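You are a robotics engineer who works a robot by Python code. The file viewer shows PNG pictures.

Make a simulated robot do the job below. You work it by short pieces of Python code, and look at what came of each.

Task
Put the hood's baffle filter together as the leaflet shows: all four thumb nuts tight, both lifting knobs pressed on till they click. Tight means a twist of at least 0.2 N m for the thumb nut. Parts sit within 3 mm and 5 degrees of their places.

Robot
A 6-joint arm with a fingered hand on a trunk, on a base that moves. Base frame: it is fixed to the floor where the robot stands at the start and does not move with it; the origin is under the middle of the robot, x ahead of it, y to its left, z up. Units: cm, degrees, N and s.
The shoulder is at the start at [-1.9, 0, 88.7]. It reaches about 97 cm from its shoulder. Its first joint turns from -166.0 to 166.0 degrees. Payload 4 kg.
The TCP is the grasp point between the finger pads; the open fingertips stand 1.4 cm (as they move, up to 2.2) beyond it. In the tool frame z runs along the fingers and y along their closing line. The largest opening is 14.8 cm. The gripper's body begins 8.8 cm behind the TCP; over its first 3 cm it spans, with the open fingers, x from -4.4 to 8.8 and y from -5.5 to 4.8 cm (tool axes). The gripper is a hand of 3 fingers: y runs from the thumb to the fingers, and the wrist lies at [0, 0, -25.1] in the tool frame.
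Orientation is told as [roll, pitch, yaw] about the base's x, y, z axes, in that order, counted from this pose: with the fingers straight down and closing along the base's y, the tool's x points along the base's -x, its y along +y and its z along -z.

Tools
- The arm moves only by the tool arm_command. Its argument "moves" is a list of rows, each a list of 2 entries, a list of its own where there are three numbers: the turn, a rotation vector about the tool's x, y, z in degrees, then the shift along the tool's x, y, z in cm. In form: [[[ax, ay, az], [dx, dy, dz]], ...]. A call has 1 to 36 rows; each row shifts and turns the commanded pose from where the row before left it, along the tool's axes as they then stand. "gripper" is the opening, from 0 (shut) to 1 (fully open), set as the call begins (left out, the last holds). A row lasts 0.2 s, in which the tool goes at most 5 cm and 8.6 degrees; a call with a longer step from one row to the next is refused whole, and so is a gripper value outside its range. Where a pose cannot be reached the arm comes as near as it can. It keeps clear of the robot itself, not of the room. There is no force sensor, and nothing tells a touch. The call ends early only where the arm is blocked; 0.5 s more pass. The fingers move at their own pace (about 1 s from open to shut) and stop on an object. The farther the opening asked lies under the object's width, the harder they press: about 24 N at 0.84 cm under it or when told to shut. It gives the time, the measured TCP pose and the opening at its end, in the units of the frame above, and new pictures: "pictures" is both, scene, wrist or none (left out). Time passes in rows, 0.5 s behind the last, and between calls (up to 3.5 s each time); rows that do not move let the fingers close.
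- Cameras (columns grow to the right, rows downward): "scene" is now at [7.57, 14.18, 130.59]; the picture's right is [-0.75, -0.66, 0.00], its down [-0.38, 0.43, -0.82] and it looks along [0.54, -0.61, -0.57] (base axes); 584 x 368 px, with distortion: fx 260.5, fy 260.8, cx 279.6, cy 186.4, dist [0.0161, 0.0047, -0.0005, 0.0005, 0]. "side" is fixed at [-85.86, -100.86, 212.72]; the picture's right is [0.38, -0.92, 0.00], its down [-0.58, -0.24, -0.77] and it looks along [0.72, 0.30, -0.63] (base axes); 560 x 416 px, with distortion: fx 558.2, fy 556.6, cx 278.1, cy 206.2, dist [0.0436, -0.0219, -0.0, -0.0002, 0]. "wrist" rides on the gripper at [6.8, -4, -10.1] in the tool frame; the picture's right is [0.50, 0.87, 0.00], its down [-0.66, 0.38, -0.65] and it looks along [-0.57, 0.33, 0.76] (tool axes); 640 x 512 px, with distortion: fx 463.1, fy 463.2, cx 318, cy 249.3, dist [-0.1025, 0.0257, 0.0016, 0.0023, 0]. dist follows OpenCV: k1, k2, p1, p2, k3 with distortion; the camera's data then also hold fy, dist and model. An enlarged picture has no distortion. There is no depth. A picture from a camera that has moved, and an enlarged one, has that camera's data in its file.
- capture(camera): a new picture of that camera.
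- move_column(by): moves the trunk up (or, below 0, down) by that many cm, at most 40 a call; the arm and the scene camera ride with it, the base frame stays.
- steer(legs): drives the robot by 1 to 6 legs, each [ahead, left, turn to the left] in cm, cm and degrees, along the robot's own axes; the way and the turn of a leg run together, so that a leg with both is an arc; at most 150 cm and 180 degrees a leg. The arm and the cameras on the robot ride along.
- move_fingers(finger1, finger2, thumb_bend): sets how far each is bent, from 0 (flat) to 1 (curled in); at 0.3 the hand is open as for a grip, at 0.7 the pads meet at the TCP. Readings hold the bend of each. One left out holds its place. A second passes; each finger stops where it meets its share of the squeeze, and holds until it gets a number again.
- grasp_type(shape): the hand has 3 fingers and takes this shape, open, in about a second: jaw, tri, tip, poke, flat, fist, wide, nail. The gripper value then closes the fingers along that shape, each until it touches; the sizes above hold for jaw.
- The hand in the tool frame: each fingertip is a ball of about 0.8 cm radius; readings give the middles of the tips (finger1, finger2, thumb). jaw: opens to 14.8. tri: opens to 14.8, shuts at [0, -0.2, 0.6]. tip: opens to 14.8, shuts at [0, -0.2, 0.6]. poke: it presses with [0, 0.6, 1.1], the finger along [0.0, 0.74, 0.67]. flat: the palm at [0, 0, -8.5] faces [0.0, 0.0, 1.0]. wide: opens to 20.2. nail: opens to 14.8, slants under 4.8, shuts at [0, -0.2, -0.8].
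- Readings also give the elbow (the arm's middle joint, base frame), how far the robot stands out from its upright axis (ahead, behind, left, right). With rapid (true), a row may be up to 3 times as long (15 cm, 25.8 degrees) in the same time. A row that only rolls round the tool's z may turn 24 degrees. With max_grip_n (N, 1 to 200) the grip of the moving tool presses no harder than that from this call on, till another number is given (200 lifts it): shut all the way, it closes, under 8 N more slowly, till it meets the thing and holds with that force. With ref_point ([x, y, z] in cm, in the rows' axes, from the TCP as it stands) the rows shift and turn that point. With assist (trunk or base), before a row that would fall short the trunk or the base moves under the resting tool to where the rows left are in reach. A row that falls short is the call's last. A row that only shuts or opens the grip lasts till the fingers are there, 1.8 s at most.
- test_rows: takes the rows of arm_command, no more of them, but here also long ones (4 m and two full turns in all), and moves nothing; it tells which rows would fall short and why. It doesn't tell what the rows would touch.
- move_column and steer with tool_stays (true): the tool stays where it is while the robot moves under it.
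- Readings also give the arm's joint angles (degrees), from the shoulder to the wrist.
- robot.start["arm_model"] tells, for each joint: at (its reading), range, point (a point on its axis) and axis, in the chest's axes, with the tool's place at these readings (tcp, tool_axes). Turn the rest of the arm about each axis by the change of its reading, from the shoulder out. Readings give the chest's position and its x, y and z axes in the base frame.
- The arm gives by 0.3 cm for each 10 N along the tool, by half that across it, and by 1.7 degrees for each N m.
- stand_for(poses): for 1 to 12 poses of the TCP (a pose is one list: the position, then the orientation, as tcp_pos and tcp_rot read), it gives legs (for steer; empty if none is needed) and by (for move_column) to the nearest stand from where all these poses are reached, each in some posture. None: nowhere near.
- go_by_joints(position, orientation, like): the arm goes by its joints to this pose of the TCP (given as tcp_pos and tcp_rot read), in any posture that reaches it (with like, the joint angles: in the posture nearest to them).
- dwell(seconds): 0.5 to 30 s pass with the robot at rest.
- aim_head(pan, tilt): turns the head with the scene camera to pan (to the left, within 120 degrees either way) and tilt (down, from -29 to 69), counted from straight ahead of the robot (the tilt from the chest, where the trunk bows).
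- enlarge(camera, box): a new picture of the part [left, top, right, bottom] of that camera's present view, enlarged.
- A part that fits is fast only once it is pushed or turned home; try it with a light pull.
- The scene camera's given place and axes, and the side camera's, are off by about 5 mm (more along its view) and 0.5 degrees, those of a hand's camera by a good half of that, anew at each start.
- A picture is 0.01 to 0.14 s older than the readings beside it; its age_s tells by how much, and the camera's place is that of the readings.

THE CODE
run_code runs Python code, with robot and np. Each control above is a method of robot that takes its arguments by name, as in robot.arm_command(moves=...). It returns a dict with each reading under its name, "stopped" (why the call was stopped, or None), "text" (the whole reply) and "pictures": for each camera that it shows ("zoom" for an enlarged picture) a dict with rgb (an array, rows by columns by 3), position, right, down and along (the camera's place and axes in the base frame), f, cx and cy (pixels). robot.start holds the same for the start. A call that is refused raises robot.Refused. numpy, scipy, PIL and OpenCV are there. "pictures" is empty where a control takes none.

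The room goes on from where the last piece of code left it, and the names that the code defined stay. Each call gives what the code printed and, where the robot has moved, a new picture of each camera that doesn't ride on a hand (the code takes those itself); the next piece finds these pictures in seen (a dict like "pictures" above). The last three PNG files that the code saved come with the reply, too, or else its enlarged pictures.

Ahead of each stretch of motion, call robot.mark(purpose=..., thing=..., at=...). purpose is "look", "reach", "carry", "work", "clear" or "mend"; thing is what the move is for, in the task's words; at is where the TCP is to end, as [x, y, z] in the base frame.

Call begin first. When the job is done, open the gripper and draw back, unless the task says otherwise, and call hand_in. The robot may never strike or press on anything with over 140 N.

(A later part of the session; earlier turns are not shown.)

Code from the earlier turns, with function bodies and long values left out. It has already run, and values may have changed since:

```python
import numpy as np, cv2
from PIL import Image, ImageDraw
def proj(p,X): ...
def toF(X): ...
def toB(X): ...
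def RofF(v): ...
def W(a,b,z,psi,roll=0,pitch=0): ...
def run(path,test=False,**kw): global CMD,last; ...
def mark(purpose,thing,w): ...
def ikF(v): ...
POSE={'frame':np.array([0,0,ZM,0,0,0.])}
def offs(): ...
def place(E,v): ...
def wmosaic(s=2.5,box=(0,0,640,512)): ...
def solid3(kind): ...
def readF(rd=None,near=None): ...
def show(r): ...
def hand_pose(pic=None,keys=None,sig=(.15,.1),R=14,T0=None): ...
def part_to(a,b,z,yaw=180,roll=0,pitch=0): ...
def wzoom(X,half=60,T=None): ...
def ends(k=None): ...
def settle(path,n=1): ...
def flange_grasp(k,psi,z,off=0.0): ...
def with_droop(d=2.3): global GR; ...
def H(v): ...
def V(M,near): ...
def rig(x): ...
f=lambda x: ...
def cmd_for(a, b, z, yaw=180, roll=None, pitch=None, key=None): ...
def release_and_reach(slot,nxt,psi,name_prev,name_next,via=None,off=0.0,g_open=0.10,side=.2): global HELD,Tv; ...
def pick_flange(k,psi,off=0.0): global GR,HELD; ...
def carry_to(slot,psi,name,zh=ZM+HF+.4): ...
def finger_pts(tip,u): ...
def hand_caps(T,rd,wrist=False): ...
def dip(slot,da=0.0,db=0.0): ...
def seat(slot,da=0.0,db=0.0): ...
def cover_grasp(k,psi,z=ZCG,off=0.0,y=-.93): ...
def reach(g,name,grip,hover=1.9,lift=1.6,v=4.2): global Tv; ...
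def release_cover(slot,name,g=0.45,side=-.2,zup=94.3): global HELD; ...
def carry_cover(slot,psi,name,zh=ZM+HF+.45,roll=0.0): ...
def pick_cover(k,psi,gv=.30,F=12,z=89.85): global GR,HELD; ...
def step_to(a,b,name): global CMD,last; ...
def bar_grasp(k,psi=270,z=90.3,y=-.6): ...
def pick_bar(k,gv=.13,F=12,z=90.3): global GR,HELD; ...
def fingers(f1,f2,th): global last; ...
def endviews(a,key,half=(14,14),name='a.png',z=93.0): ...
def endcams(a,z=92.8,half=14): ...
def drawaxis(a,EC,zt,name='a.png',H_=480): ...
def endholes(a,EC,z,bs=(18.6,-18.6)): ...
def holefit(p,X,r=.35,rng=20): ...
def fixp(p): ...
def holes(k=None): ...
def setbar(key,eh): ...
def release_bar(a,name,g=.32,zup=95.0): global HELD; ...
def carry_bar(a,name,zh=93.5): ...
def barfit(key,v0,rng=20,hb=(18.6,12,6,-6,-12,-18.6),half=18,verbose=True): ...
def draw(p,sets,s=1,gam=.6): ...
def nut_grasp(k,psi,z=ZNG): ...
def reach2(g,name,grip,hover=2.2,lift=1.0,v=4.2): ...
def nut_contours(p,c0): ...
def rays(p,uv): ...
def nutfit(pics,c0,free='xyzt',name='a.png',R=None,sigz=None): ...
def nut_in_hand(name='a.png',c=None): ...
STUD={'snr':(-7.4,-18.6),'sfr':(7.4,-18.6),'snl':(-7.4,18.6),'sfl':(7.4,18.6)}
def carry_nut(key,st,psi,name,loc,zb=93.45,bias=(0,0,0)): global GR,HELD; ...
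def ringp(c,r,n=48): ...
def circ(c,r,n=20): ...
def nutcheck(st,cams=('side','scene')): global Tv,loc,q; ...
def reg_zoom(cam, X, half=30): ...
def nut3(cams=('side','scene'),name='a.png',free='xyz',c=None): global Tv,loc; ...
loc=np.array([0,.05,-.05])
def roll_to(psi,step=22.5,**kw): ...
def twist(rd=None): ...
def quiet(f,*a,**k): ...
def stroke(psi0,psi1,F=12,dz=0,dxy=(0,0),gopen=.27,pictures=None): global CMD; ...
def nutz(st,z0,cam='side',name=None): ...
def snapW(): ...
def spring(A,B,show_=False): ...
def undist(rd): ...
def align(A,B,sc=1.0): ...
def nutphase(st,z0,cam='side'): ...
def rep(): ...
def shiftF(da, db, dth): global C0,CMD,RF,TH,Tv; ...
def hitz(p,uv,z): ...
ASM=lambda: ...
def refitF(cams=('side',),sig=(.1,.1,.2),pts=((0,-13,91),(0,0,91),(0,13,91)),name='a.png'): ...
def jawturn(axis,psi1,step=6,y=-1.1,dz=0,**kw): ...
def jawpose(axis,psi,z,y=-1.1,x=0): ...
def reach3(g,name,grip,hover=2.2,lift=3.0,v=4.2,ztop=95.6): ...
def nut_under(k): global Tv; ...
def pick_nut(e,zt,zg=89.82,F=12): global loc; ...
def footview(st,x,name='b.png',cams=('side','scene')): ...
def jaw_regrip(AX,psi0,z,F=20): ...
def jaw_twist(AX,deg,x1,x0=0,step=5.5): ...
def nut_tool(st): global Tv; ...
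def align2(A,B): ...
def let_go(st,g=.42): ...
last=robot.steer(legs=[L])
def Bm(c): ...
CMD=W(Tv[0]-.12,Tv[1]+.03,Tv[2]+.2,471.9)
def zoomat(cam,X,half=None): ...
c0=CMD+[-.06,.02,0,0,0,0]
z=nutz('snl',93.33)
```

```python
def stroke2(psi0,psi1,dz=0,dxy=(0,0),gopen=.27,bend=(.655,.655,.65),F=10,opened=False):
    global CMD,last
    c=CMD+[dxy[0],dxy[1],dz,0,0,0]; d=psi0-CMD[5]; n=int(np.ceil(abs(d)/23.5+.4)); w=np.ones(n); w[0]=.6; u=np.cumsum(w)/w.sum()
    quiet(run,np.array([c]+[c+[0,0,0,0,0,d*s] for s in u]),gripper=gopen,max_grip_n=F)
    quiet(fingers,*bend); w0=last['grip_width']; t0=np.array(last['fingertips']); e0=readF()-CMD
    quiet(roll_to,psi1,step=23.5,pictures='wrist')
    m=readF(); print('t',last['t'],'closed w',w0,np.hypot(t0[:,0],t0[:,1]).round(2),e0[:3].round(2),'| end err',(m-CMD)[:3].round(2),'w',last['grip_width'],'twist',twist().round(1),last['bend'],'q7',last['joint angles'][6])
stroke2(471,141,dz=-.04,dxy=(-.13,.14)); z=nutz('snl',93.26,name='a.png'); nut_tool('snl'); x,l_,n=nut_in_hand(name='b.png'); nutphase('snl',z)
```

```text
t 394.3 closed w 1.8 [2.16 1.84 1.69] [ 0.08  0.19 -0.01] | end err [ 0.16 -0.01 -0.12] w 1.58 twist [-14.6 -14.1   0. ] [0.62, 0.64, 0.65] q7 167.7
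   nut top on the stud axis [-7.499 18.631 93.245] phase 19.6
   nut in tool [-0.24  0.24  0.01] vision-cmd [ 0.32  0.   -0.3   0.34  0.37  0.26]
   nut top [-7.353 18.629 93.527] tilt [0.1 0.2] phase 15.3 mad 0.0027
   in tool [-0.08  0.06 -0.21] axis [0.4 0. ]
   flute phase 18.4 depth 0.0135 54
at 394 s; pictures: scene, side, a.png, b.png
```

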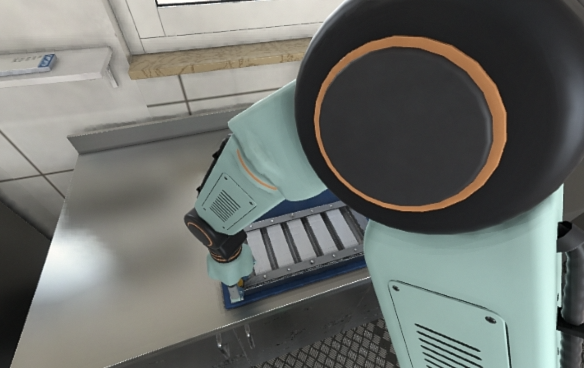

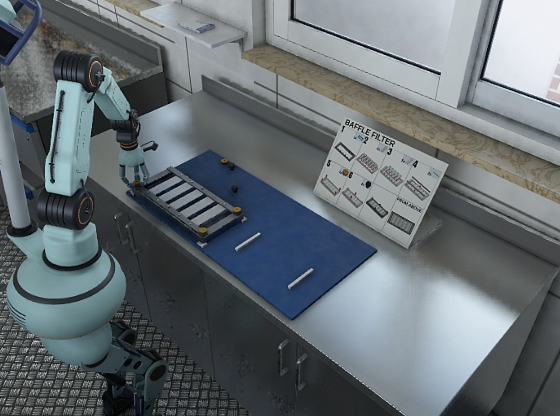

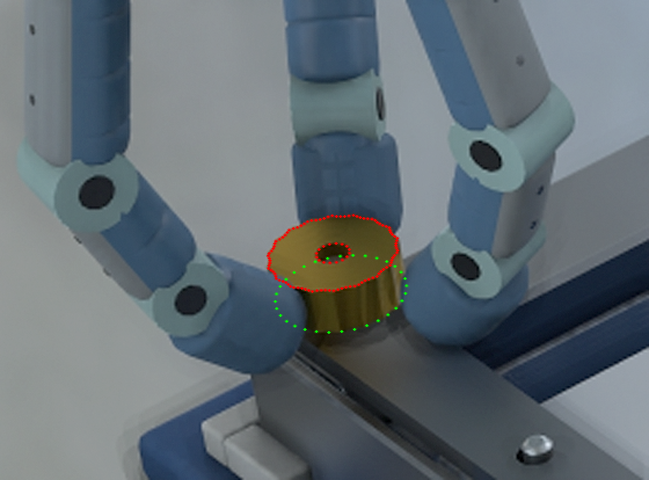

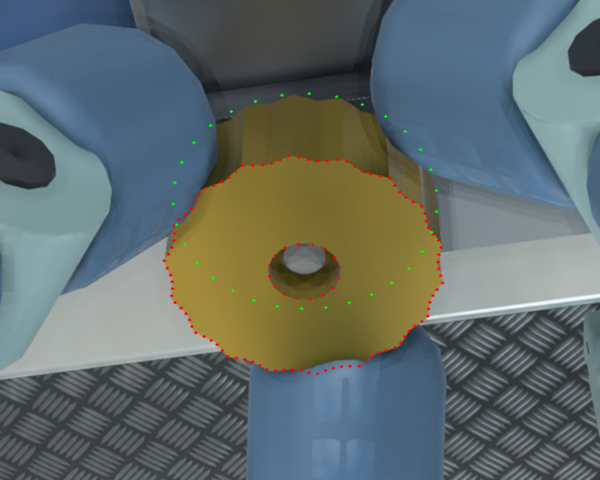

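```python
stroke2(336,141,dz=.16,dxy=(-.03,0)); z=nutz('snl',93.2,name='a.png'); nut_tool('snl'); x,l_,n=nut_in_hand(name='b.png'); nutphase('snl',z); print(CMD.round(2))
```

```text
t 400.5 closed w 1.69 [1.85 2.   1.81] [-0.02  0.   -0.13] | end err [ 0.22  0.18 -0.01] w 1.47 twist [-15.1  -0.3   0.3] [0.64, 0.63, 0.65] q7 167.4
   nut top on the stud axis [-7.498 18.631 93.199] phase 14.4
   nut in tool [-0.1   0.35  0.31] vision-cmd [ 0.31  0.17 -0.16 -0.01  0.01  0.12]
   nut top [-7.319 18.645 93.475] tilt [-0.2  0.2] phase 14.5 mad 0.0037
   in tool [0.04 0.19 0.11] axis [ 0.1 -0.4]
   flute phase 15.9 depth 0.0259 37
[ -7.45  18.64  93.6    0.     0.   141.  ]
at 400 s; pictures: scene, side, a.png, b.png
```

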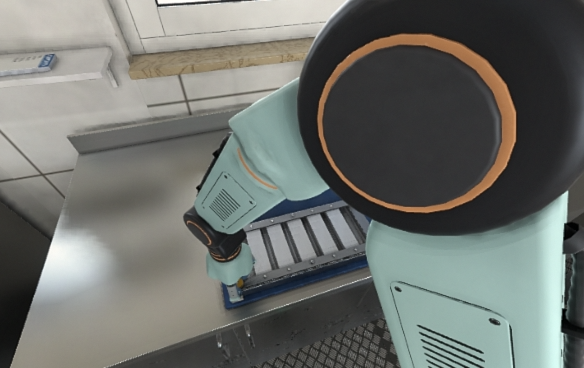

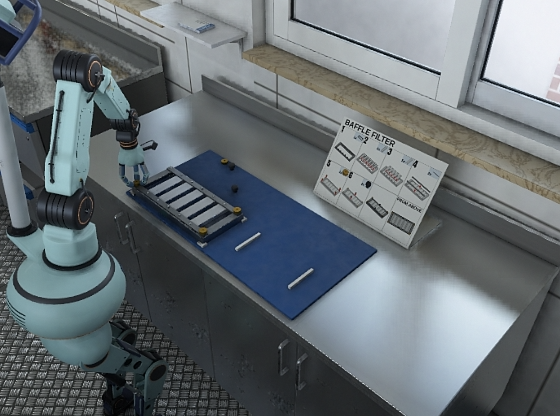

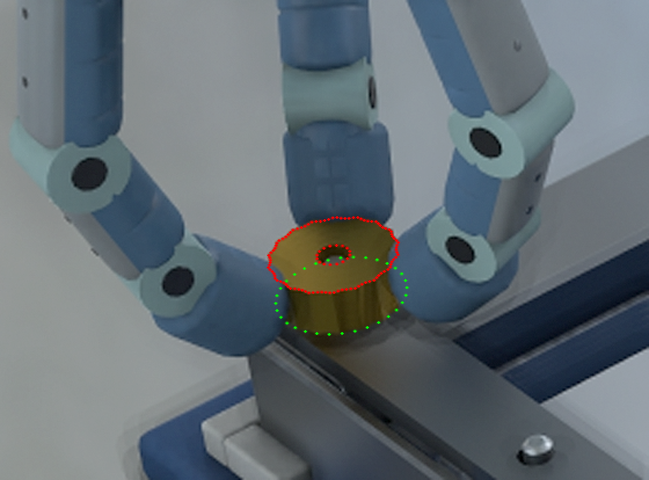

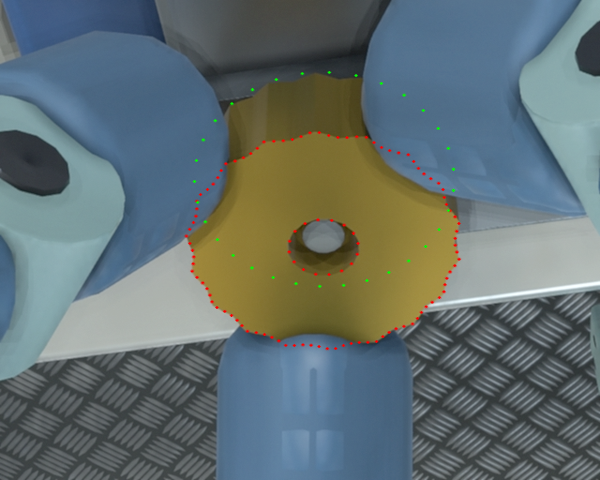

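```python
STUD['snl']=(-7.48,18.62)
AX=np.array([-7.44,18.64])
jaw_regrip(AX,176,93.48); nut_tool('snl'); nutphase('snl',93.19)
jaw_twist(AX,17,.1); nut_tool('snl'); nutphase('snl',93.19); nutz('snl',93.19)
Image.fromarray(last['pictures']['wrist']['rgb']).save('a.png')
```

```text
t 405.2 err [ 0.11  0.03 -0.07  0.    0.   -0.26] in tool [-0.01  0.02  0.17] w 2.24 twist [  2.2 -12.4  -0.2] [[0.7, 0.44, 0.53], [-0.58, 0.53, 0.48], [-0.01, -2.8, 0.51]] [0.7, 0.7, 0.59] q7+psi 307.4 -30.3
   nut in tool [-0.09 -1.05  0.12] vision-cmd [ 0.05  0.02 -0.23  0.06 -0.07 -0.21]
   flute phase 17.6 depth 0.0315 27
t 406.5 err [ 0.16 -0.1  -0.16  0.1   0.2   0.04] in tool [0.09 0.12 0.26] w 2.23 twist [ -8.4 -30.7  -0.2] [[0.81, 0.32, 0.58], [-0.37, 0.66, 0.42], [-0.01, -2.68, 0.54]] [0.7, 0.71, 0.59] q7+psi 308.0 -30.8
   nut in tool [-0.19 -1.02  0.05] vision-cmd [ 0.26 -0.05 -0.3   0.05  0.1   0.3 ]
   flute phase 10.4 depth 0.0145 57
   nut top on the stud axis [-7.527 18.645 93.194] phase 11.3
at 407 s; pictures: scene, side, a.png
```

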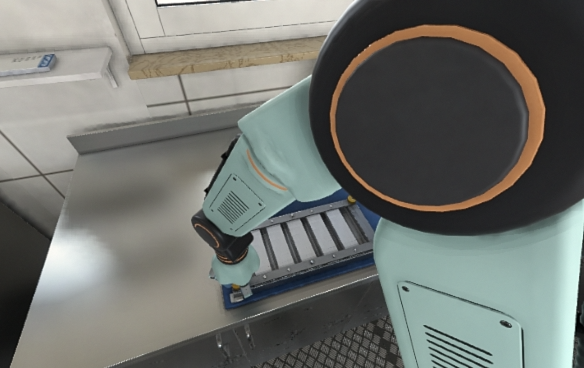

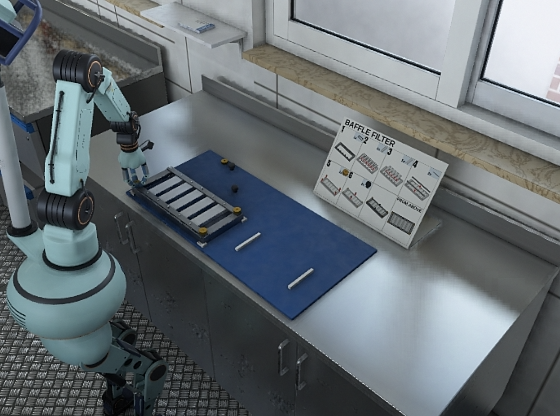

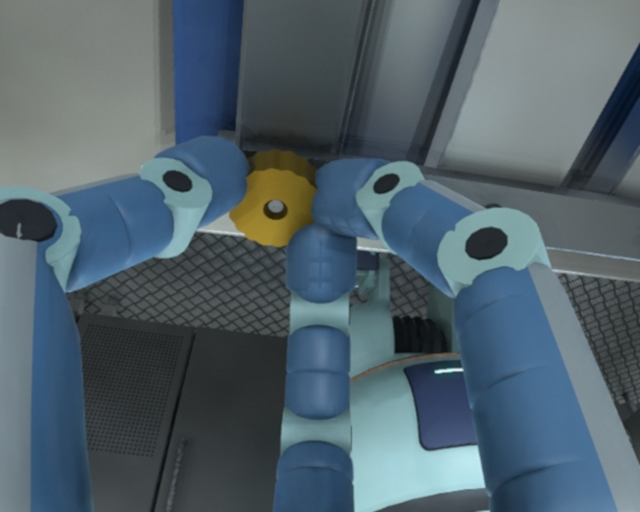

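```python
def wphase():
    T=readF(); c=T[:3]+RofF(T)@[0,-1.1,0]; p=wzoom(c,100,T); x=quiet(nutfit,[p],c,name=None); print('   wrist: flute phase',round(x[5]%20,1),'nut in tool',(RofF(T).T@(x[:3]-T[:3])).round(2))
wphase()
jaw_twist(AX,16,.3,.1); nutphase('snl',93.19); nutz('snl',93.19); wphase()
Image.fromarray(last['pictures']['wrist']['rgb']).save('a.png')
let_go('snl'); wphase(); nutz('snl',93.19)
```

```text
wrist: flute phase 9.4 nut in tool [ 0.05 -1.12 -0.14]
t 407.7 err [ 0.17 -0.19 -0.18 -0.2   0.4   0.14] in tool [0.18 0.16 0.28] w 2.31 twist [ -8.2 -40.5  -0.2] [[0.85, 0.34, 0.61], [-0.17, 0.48, 0.45], [-0.01, -2.68, 0.54]] [0.69, 0.72, 0.59] q7+psi 308.8 -31.4
   flute phase 14.7 depth 0.021 42
   nut top on the stud axis [-7.539 18.651 93.197] phase 20.6
   wrist: flute phase 18.2 nut in tool [ 0.12 -1.16 -0.2 ]
   nut in tool [-0.11 -0.99  0.04] vision-cmd [ 0.36 -0.18 -0.31 -0.05  0.43  0.3 ]
   nut in tool [ 0.22 -0.97  0.01] vision-cmd [ 0.1   0.04 -0.33  0.27  0.16 -0.02]
   sprang [-0.24  0.22  0.02  0.16 -0.52 -0.47] (16321, 24567, 0.37) side force (tool) [21.  2.] twist about the TCP 0.27 about the nut 0.48
   flute phase 18.1 depth 0.0192 76
   wrist: flute phase 18.0 nut in tool [ 0.42 -1.12 -0.17]
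   nut top on the stud axis [-7.541 18.652 93.2  ] phase 16.4
at 409 s; pictures: scene, side, a.png
```

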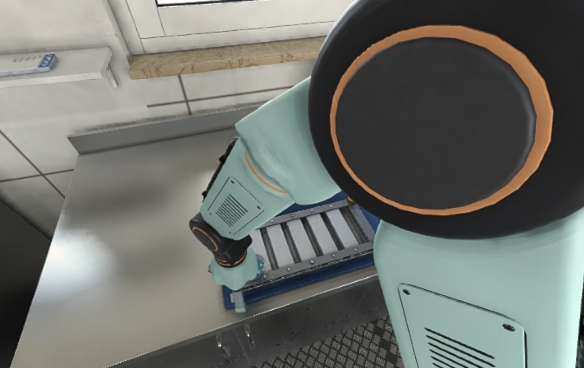

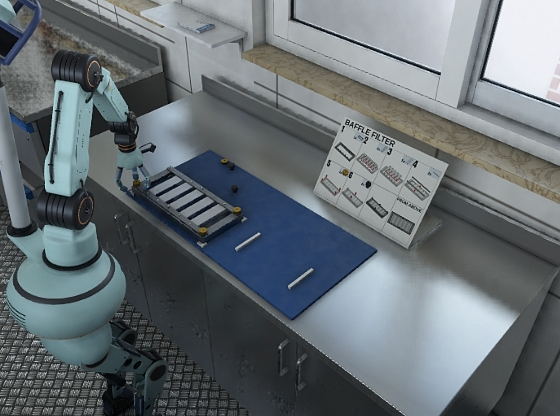

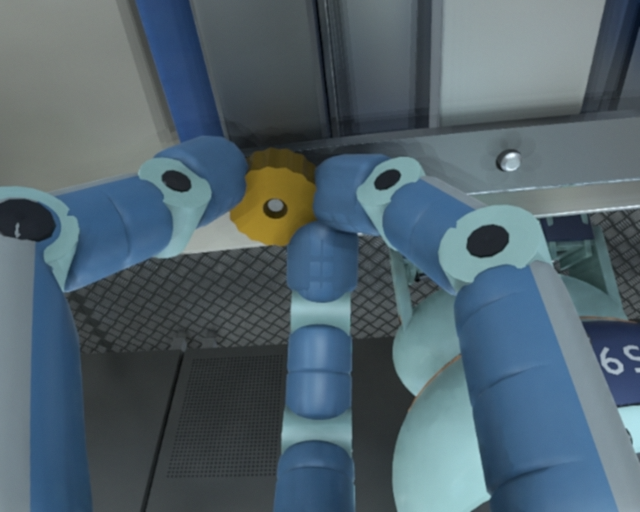

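```python
POSE['n2']=np.array([-7.5,18.63,91.78,0,0,0.])
k='n1'; c=POSE[k][:3]+[0,0,1.38]; ps=zoomat('side',c,9); xs=quiet(nutfit,[ps],c,name=None,free='xy'); o=toF(ps['position']); d=xs[:3]-o; X=o+d*(89.78-o[2])/d[2]; print(X.round(2)); POSE[k][:2]=X[:2]
g=nut_grasp('n1',294); g[:2]-=[.05,-.1]; g[2]+=.1; print(ikF(g))
reach3(g,'fourth thumb nut',.32); e,zt=nut_under('n1')
```

```text
[26.66 10.28 89.78]
(array([ -9.6,  58.7,   0. ,  46.4,  -1.3,  67.6, -13.2]), np.float64(0.0))
t 414.2 read [ 26.71  10.35  92.1    0.1   -0.2  293.64] err [ 0.1  -0.03 -0.02  0.1  -0.2  -0.36] w 4.73 stop None q7 -12.4
   tips [[2.64, 1.55, 0.58], [-2.7, 1.63, 0.61], [-0.02, -3.17, 0.68]] bend [0.57, 0.58, 0.57]
   nut top [26.79  10.396 90.068] tilt [0.6 0.5] phase 4.1 mad 0.0023
   hand true z 91.81 cmd 92.12 offset from the nut [-0.07 -0.04]
at 414 s; pictures: scene, side, a.png
```

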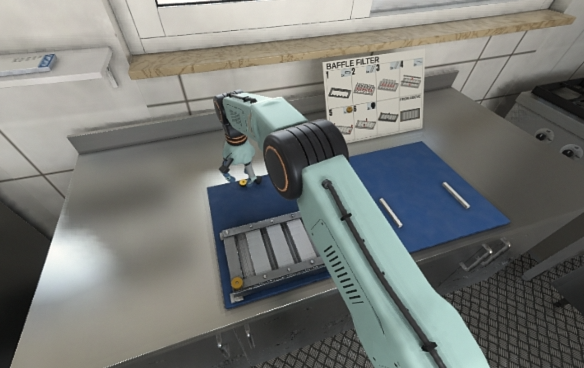

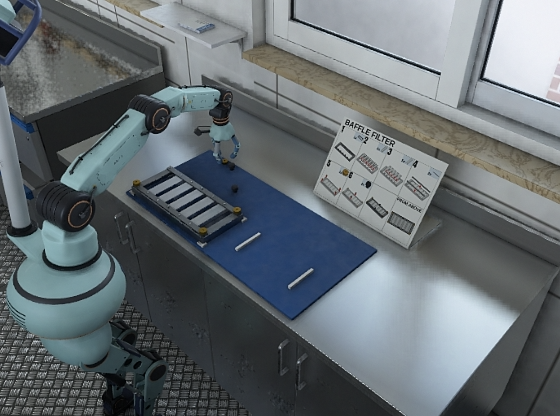

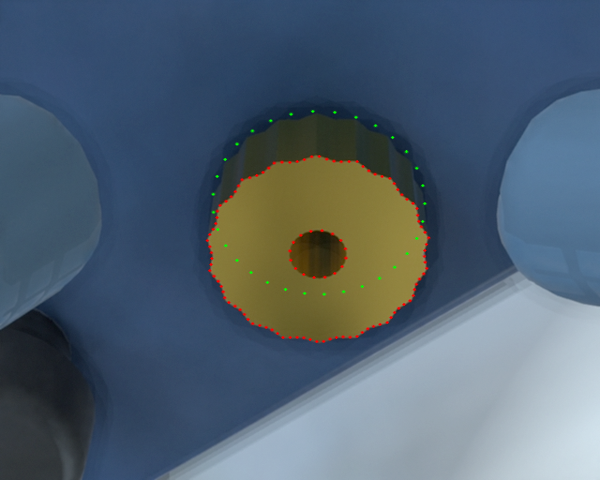

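```python
pick_nut(e*.6,zt,zg=89.78)
print(ikF(W(7.4,18.6,94,460)))
```

```text
t 415.5 read [ 26.54  10.35  90.22   0.1   -0.2  293.64] err [-0.12 -0.06  0.13  0.1  -0.2  -0.36] w 4.73 stop None q7 -12.4
   tips [[2.64, 1.55, 0.58], [-2.7, 1.63, 0.61], [-0.02, -3.17, 0.68]] bend [0.57, 0.58, 0.57]
t 416.6 read [ 26.55  10.34  90.17   0.1   -0.2  293.64] err [-0.11 -0.07  0.08  0.1  -0.2  -0.36] w 2.54 stop None q7 -12.4
   tips [[1.65, 0.84, 0.47], [-1.58, 0.99, 0.45], [0.04, -1.62, 0.43]] bend [0.65, 0.65, 0.63]
   nut top [26.589 10.342 90.31 ] tilt [-0.2  0.2] phase 1.7 mad 0.0015
   in tool [-0.02  0.04 -0.14] axis [-0.1  0.4]
(array([ -22.6,   30.2,    0. ,   97.3,   -3.9,   45.8, -164.1]), np.float64(0.0))
at 417 s; pictures: scene, side, a.png
```

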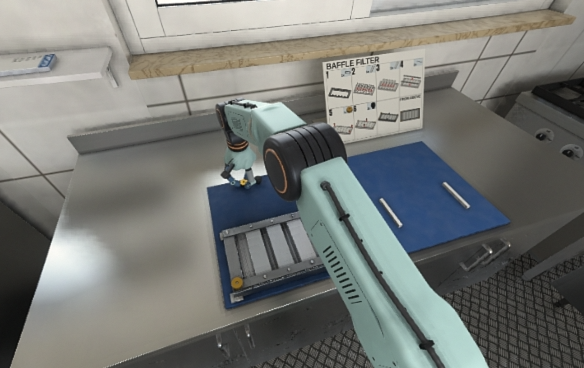

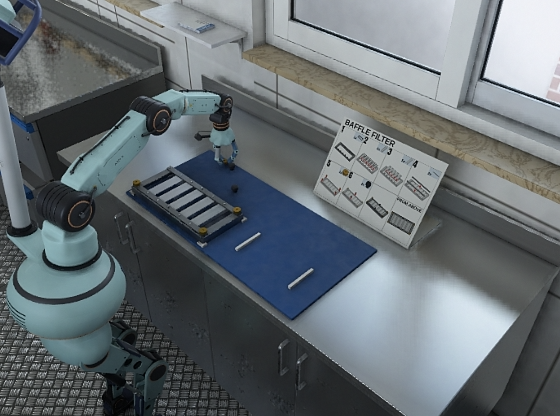

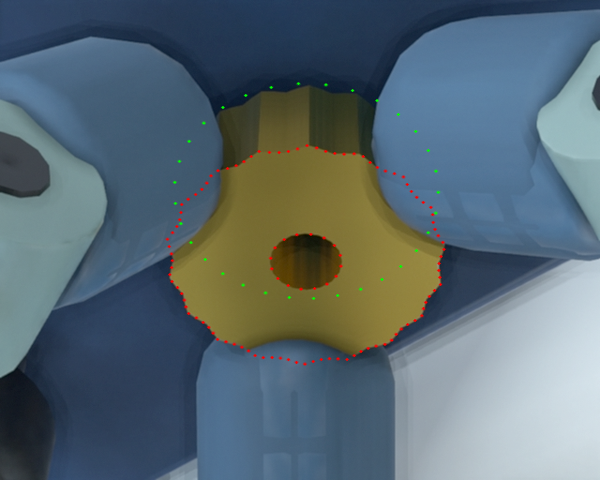

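```python
refitF(name=None)
a,b=STUD['sfl']; ims=[]
for cam in ('side','scene'):
    p=zoomat(cam,np.array([a,b,92.5]),9) if cam=='side' else reg_zoom(cam,np.array([a,b,92.5]),20)
    im=draw(p,[(ringp([a,b,93.03],.19,12),(255,0,0))],s=1.0,gam=.9); u=proj(p,toB([a,b,92.6]))[0].astype(int); ims.append(np.array(Image.fromarray(im[u[1]-70:u[1]+70,u[0]-70:u[0]+70]).resize((420,420),Image.LANCZOS)))
Image.fromarray(np.hstack(ims)).save('c.png')
carry_nut('n1','sfl',461,'fourth thumb nut',loc+[-.08,.08,.2],zb=93.45,bias=(.1,0,-.15))
x=nut3(); footview('sfl',x)
```

```text
frame moved [-0.069  0.043  0.147] 0.589 TH -21.6 C0 [ 43.38 -11.46   0.  ]
    scene shift px [ 1.9 -4.4] px/cm 51.5 0.51 687
t 422.1 read [  7.36  18.48  95.01  -0.1    0.   460.8 ] err [-0.05 -0.06 -0.05 -0.1   0.   -0.2 ] w 2.53 stop None q7 -164.6
   tips [[1.48, 0.78, 0.45], [-1.69, 0.73, 0.47], [0.04, -1.62, 0.43]] bend [0.66, 0.65, 0.64]
   vision [  7.42  18.47  95.12  -0.08  -0.08 460.8 ] -cmd [ 0.01 -0.07  0.06 -0.08 -0.08 -0.2 ] -read [ 0.06 -0.01  0.11  0.02 -0.08  0.  ] 0.44 473
    side shift px [1.9 0.4] px/cm 30.7 0.511 691
    scene shift px [ 0.6 -2.9] px/cm 44.6 0.514 496
   nut top [ 7.22  18.675 94.964] tilt [ 0. -0.] phase 7.0 mad 0.0165
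   in tool [-0.24  0.16  0.15] bottom 93.56
    side shift px [2.1 0.9] px/cm 35.9 0.495 872
    scene shift px [ 1.  -2.6] px/cm 52.3 0.493 513
at 422 s; pictures: scene, side, c.png, a.png, b.png
```

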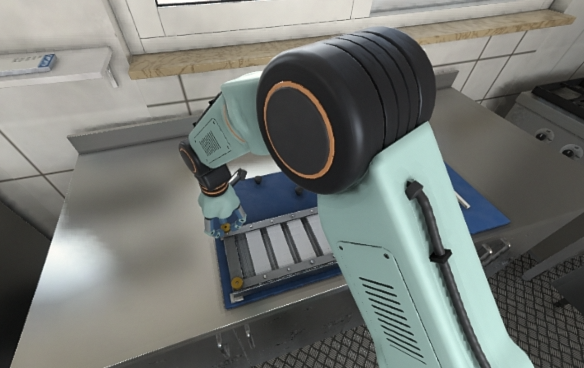

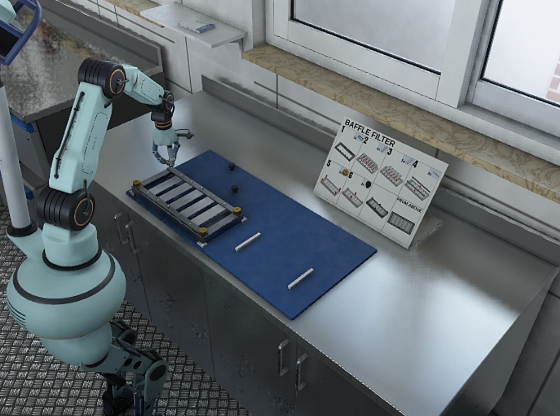

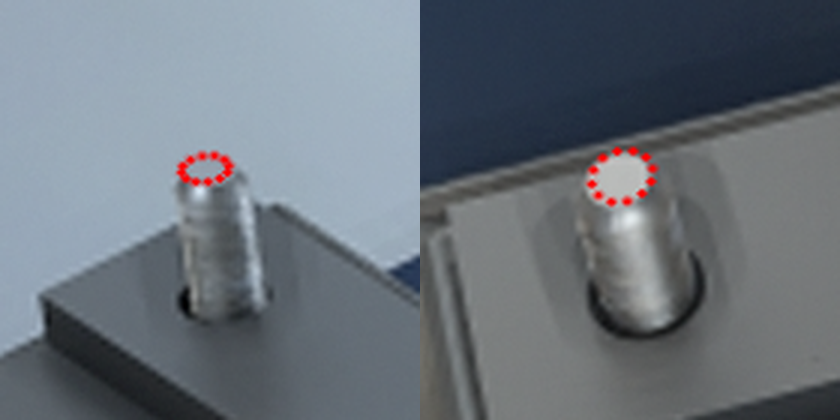

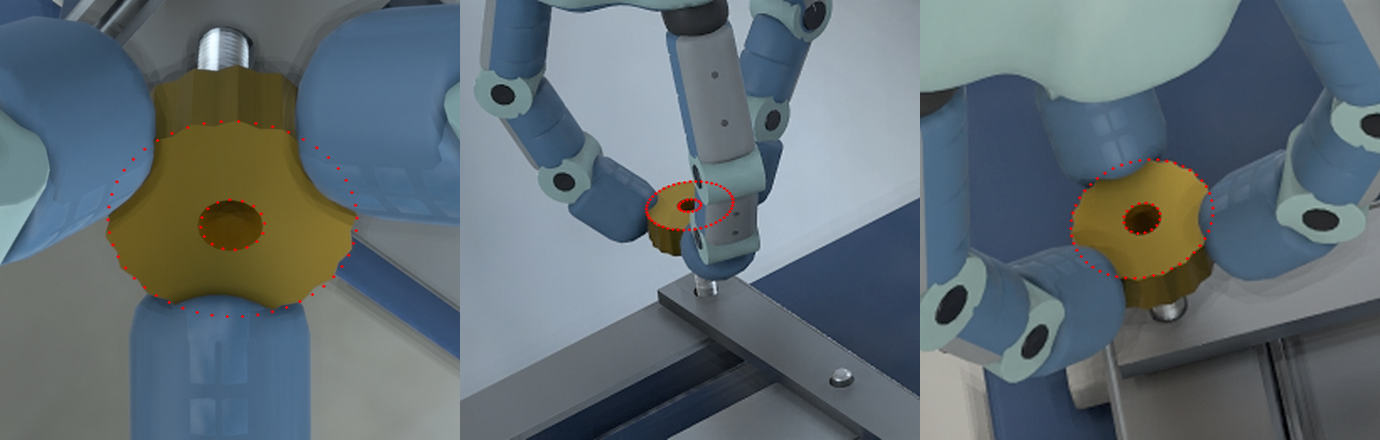

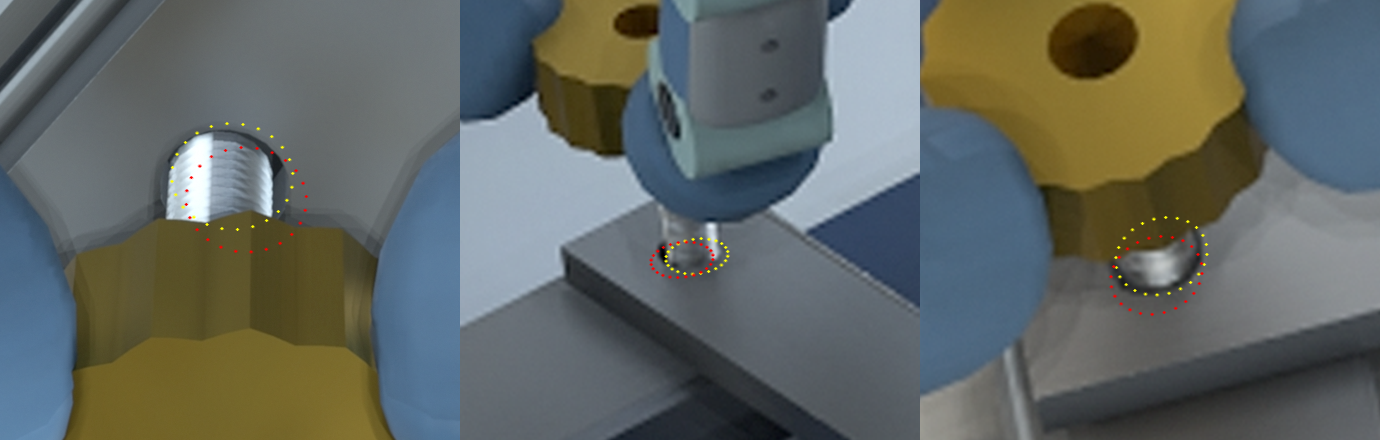

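```python
c0=CMD+[.16,-.01,0,0,0,0]
run([c0-[0,0,.1,0,0,0],c0-[0,0,.35,0,0,0]],pictures='wrist')
x=nut3(); footview('sfl',x)
```

```text
t 422.9 read [  7.56  18.56  94.82  -0.2   -0.1  460.7 ] err [-0.02  0.03  0.11 -0.2  -0.1  -0.3 ] w 2.53 stop None q7 -164.6
   tips [[1.48, 0.78, 0.45], [-1.69, 0.73, 0.47], [0.04, -1.62, 0.43]] bend [0.66, 0.65, 0.64]
   vision [  7.61  18.49  94.75  -0.21  -0.12 460.69] -cmd [ 0.04 -0.04  0.04 -0.21 -0.12 -0.31] -read [ 0.05 -0.07 -0.07 -0.01 -0.02 -0.01] 0.433 489
    side shift px [1.8 0.3] px/cm 30.7 0.504 736
    scene shift px [ 1.1 -3.1] px/cm 44.2 0.519 532
   nut top [ 7.397 18.704 94.571] tilt [ 0. -0.] phase 6.1 mad 0.0105
   in tool [-0.25  0.17  0.17] bottom 93.17
    side shift px [2.  0.9] px/cm 35.9 0.486 861
    scene shift px [ 1.7 -3. ] px/cm 52.3 0.483 510
at 423 s; pictures: scene, side, a.png, b.png
```

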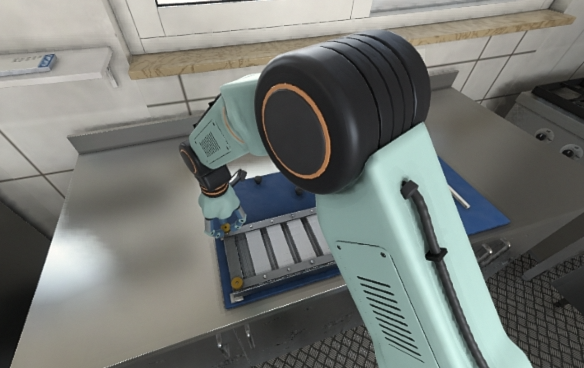

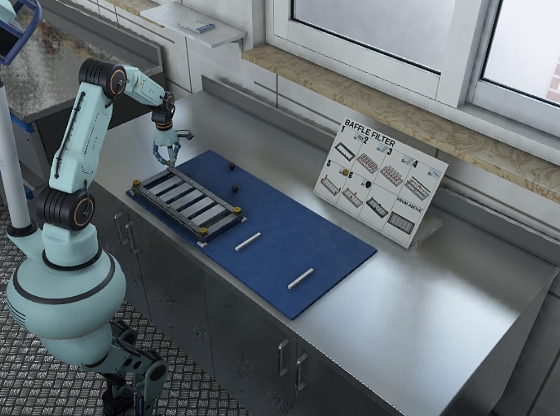

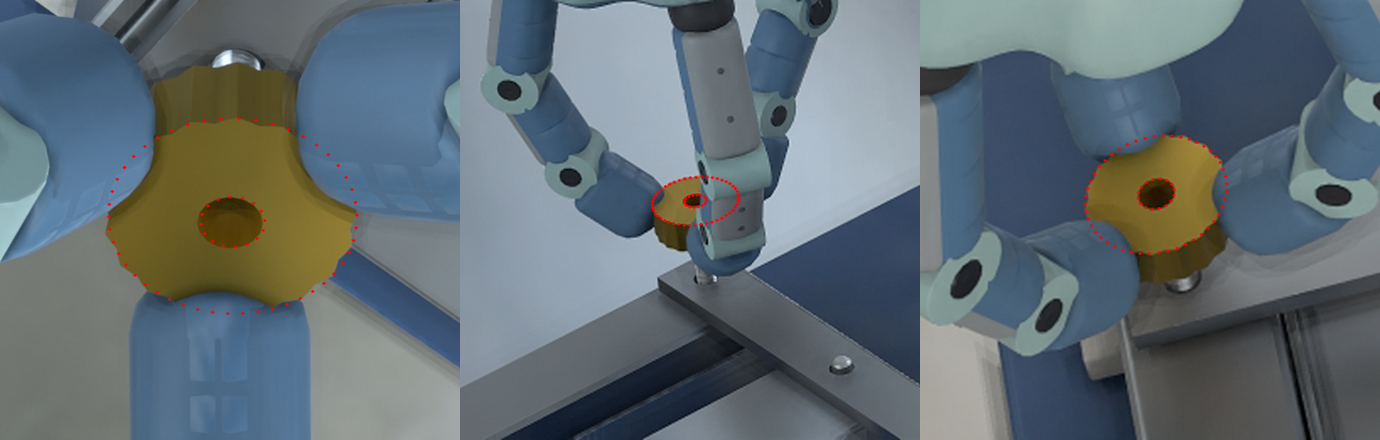

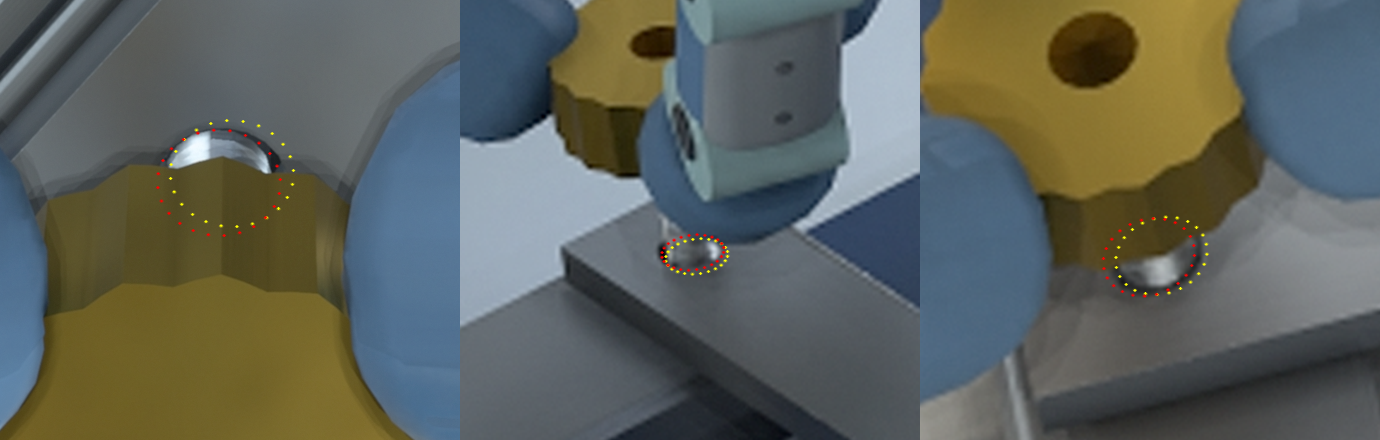

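```python
c0=CMD+[0,-.03,0,0,0,0]
run([c0-[0,0,z_,0,0,0] for z_ in (.25,.55,.9,1.17)],pictures='wrist'); z0=nutz('sfl',93.55); x=nut3(name='a.png'); print(CMD.round(2))
```

```text
t 424.0 read [  7.7   18.41  93.68  -0.4   -0.1  460.8 ] err [ 0.13 -0.09  0.14 -0.4  -0.1  -0.2 ] w 2.54 stop None q7 -164.6
   tips [[1.48, 0.78, 0.45], [-1.61, 0.74, 0.38], [0.04, -1.62, 0.43]] bend [0.66, 0.65, 0.64]
   nut top on the stud axis [ 7.402 18.596 93.583] phase 7.0
   vision [  7.59  18.44  93.69  -0.42  -0.16 460.8 ] -cmd [ 0.02 -0.06  0.15 -0.42 -0.16 -0.2 ] -read [-0.11  0.03  0.01 -0.02 -0.06  0.  ] 0.43 474
    side shift px [1.6 1.3] px/cm 29.9 0.497 877
    scene shift px [ 1.8 -3.2] px/cm 43.6 0.52 549
   nut top [ 7.405 18.647 93.584] tilt [ 0. -0.] phase 6.4 mad 0.0132
   in tool [-0.24  0.15  0.11] bottom 92.18
[  7.58  18.5   93.54   0.     0.   461.  ]
at 424 s; pictures: scene, side, a.png
```

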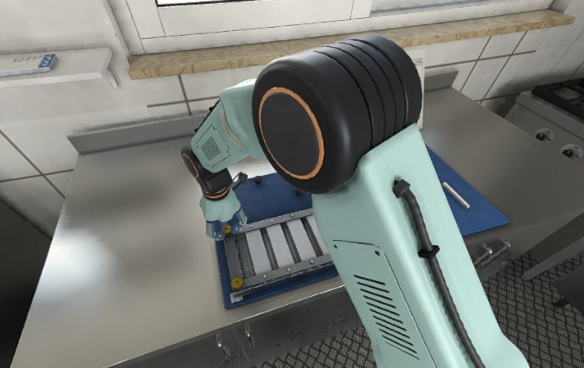

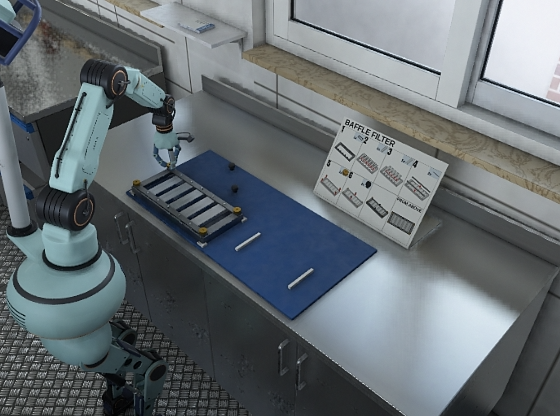

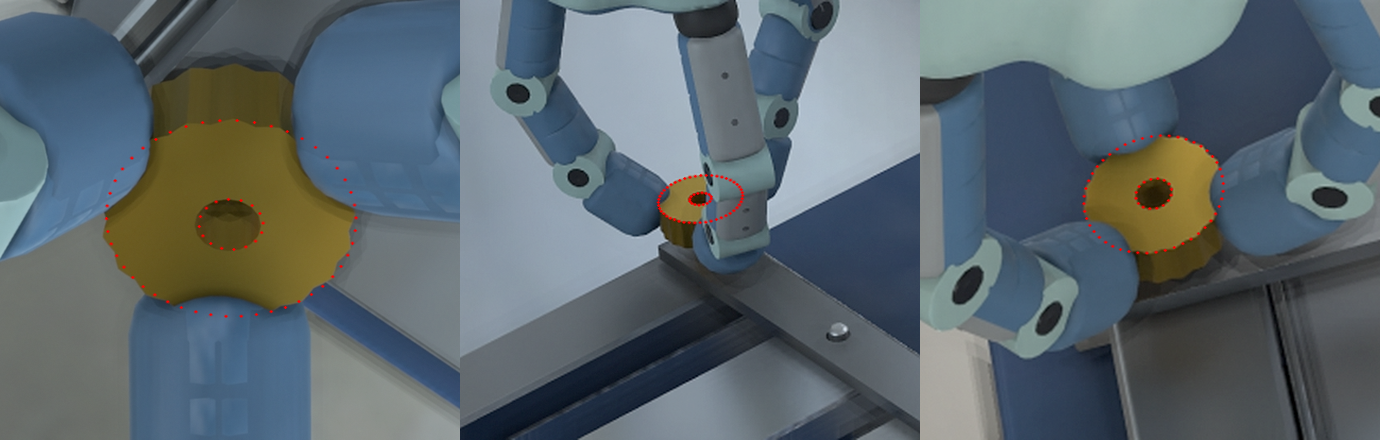

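```python
mark('work','fourth thumb nut',CMD)
roll_to(130,pictures='wrist'); print(twist()); z=nutz('sfl',93.5,name='a.png'); nut_tool('sfl'); x,l_,n=nut_in_hand(name='b.png')
```

```text
t 427.6 read [  7.76  18.56  93.6   -0.2   -0.1  130.  ] err [ 0.18  0.06  0.06 -0.2  -0.1  -0.  ] w 2.49 stop None q7 166.2
   tips [[1.52, 0.82, 0.39], [-1.76, 0.78, 0.45], [0.04, -1.62, 0.43]] bend [0.66, 0.65, 0.64]
[-1.65430638  6.09794959  1.41442321]
   nut top on the stud axis [ 7.408 18.592 93.49 ] phase 19.6
   nut in tool [-0.35  0.07  0.37] vision-cmd [ 0.09 -0.11 -0.05 -0.42 -0.5   1.41]
   nut top [ 7.702 18.631 93.762] tilt [0.3 0.2] phase 17.0 mad 0.0024
   in tool [-0.09  0.   -0.16] axis [ 0.2 -0.2]
at 428 s; pictures: scene, side, a.png, b.png
```

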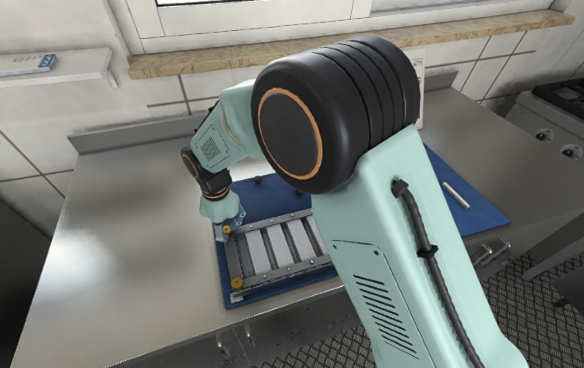

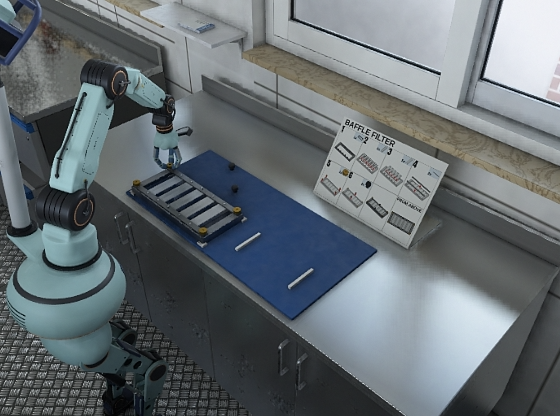

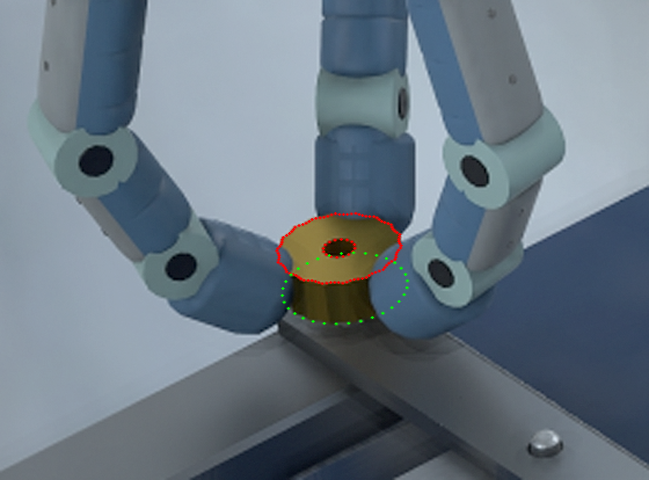

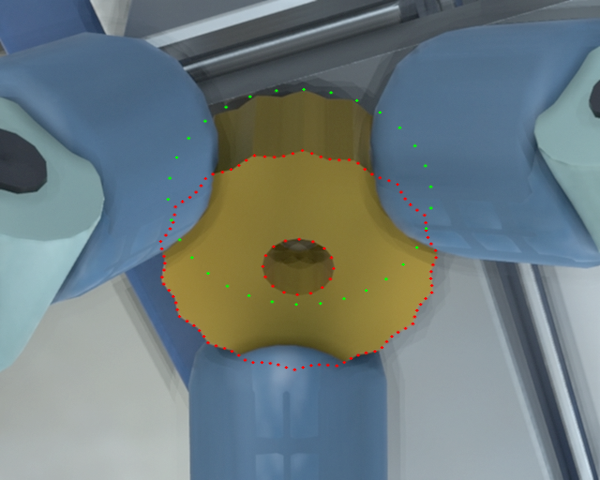

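```python
for dz,dxy in ((.02,(-.07,.08)),(0,(0,0)),(-.02,(0,0))):
    stroke2(461,130,dz=dz,dxy=dxy,bend=(.66,.66,.652)); z1=nutz('sfl',z-.09,name='a.png'); x,l_,n=nut_in_hand(name='b.png')
    done=twist().mean()<-6 or z-z1<.06; z=z1
    if done: break
```

```text
t 435.9 closed w 1.65 [1.82 1.84 1.76] [ 0.09  0.03 -0.02] | end err [ 0.05  0.07 -0.01] w 1.61 twist [-0.8 -1.6 -2.7] [0.64, 0.64, 0.66] q7 166.5
   nut top on the stud axis [ 7.408 18.592 93.396] phase 10.5
   nut top [ 7.515 18.573 93.792] tilt [ 0.1 -0.1] phase 10.2 mad 0.0022
   in tool [ 0.04  0.08 -0.24] axis [-0.  0.]
t 444.7 closed w 1.62 [1.86 1.99 1.75] [ 0.08  0.01 -0.07] | end err [ 0.05  0.02 -0.1 ] w 1.61 twist [-2.9 -2.1  2.3] [0.64, 0.63, 0.64] q7 166.4
   nut top on the stud axis [ 7.403 18.596 93.308] phase 0.8
   nut top [ 7.583 18.624 93.626] tilt [ 0.2 -0. ] phase 3.9 mad 0.0028
   in tool [ 0.   -0.04 -0.17] axis [0.1 0.2]
t 453.5 closed w 1.74 [2.01 1.85 1.76] [-0.06 -0.12 -0.12] | end err [ 0.22 -0.05  0.07] w 1.64 twist [-2.3 -1.3  1.7] [0.64, 0.63, 0.65] q7 166.7
   nut top on the stud axis [ 7.404 18.595 93.222] phase 21.6
   nut top [ 7.678 18.585 93.707] tilt [0.2 0.2] phase 19.0 mad 0.0028
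   in tool [-0.08  0.01 -0.1 ] axis [0.4 0.1]
at 454 s; pictures: scene, side, a.png, b.png
```

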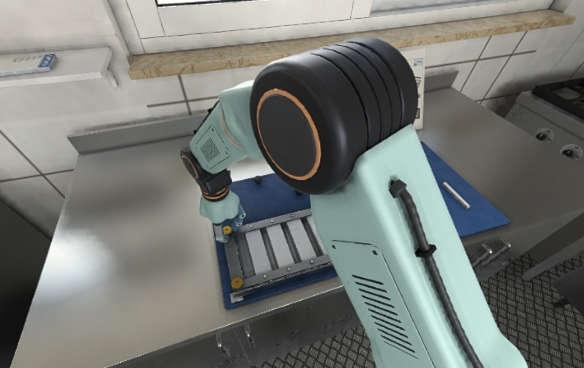

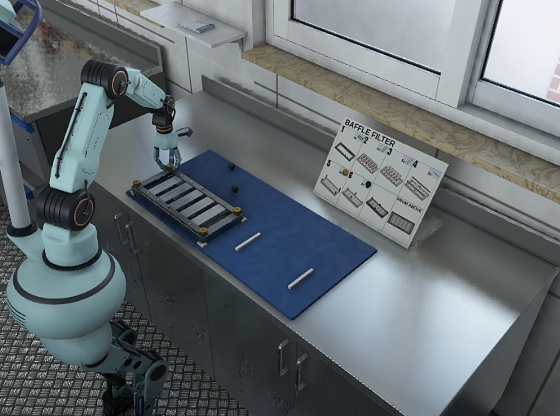

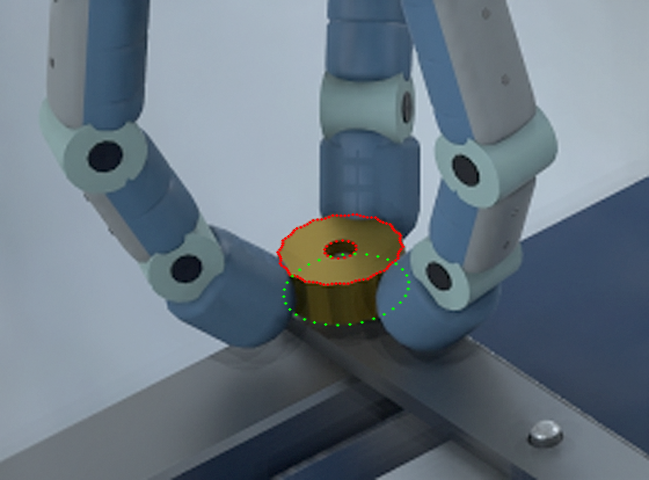

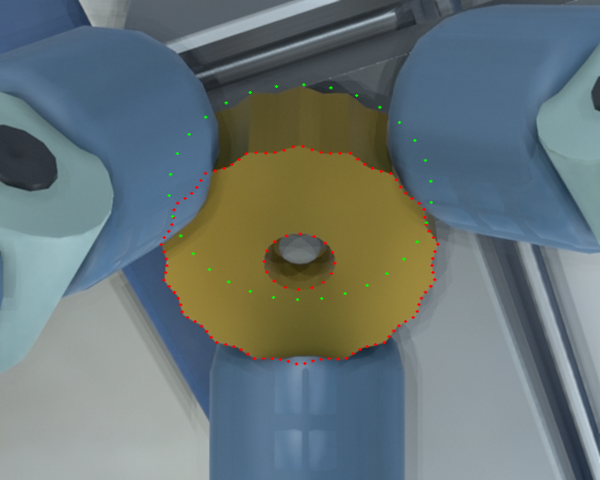

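```python
stroke2(328,130,dz=.02,bend=(.66,.66,.652)); z=nutz('sfl',93.18,name='a.png'); x,l_,n=nut_in_hand(name='b.png'); print(CMD.round(2))
```

```text
t 459.6 closed w 1.73 [2.01 1.76 1.78] [ 0.01 -0.15 -0.03] | end err [ 0.03  0.1  -0.05] w 1.44 twist [-11.4 -13.   -0.7] [0.64, 0.64, 0.65] q7 166.4
   nut top on the stud axis [ 7.443 18.57  93.18 ] phase 0.9
   nut top [ 7.554 18.648 93.515] tilt [0.  0.1] phase 1.8 mad 0.0029
   in tool [ 0.04  0.   -0.01] axis [ 0.2 -0.3]
[  7.51  18.58  93.56   0.     0.   130.  ]
at 460 s; pictures: scene, side, a.png, b.png
```

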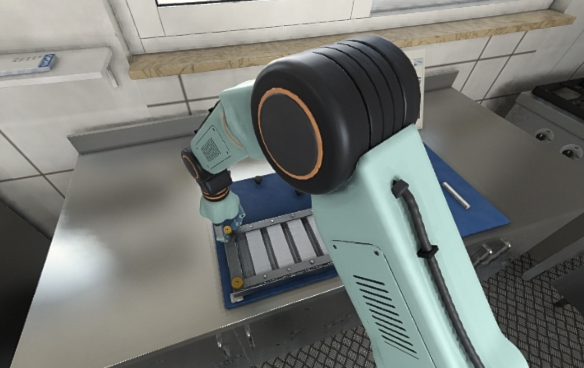

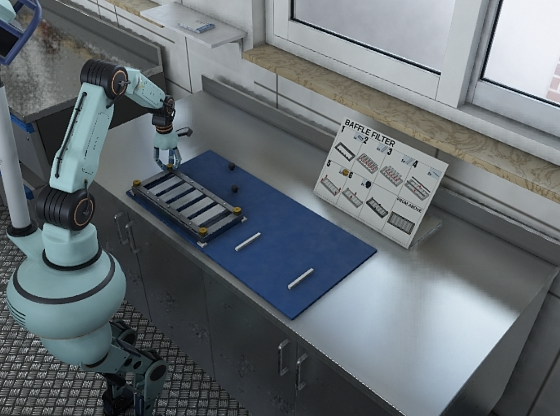

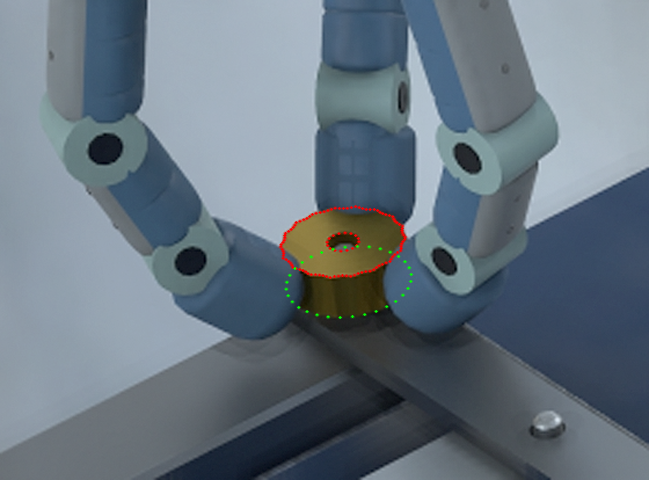

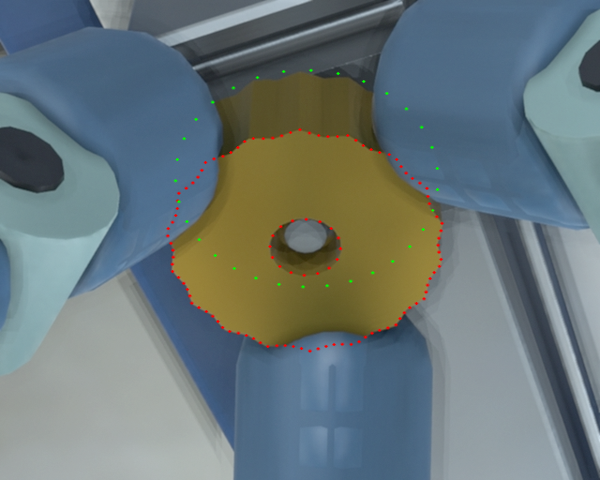

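```python
STUD['sfl']=(7.43,18.58)
AX=np.array([7.52,18.57])
jaw_regrip(AX,164,93.46); wphase(); nutphase('sfl',93.18)
jaw_twist(AX,17,.1); wphase(); nutphase('sfl',93.18); nutz('sfl',93.18)
Image.fromarray(last['pictures']['wrist']['rgb']).save('a.png')
```

```text
t 465.2 err [-0.17  0.07  0.05  0.3   0.2  -0.3 ] in tool [-0.28  0.06  0.05] w 2.94 twist [  7.3 -13.3   0.2] [[0.76, 0.58, -0.09], [-0.53, 0.5, 0.48], [0.01, -2.82, 0.52]] [0.71, 0.71, 0.58] q7+psi 296.0 -22.1
   wrist: flute phase 3.1 nut in tool [ 0.22 -1.12 -0.16]
   flute phase 3.4 depth 0.0179 55
t 466.5 err [-0.12  0.08 -0.12  0.    0.1   0.1 ] in tool [-0.22  0.11  0.22] w 2.94 twist [  7.3 -39.8   0.2] [[0.76, 0.58, -0.09], [-0.18, 0.49, 0.29], [0.01, -2.82, 0.52]] [0.71, 0.72, 0.58] q7+psi 295.7 -22.3
   wrist: flute phase 16.8 nut in tool [ 0.36 -1.13 -0.2 ]
   flute phase 15.1 depth 0.0205 57
   nut top on the stud axis [ 7.496 18.538 93.2  ] phase 17.8
at 467 s; pictures: scene, side, a.png
```

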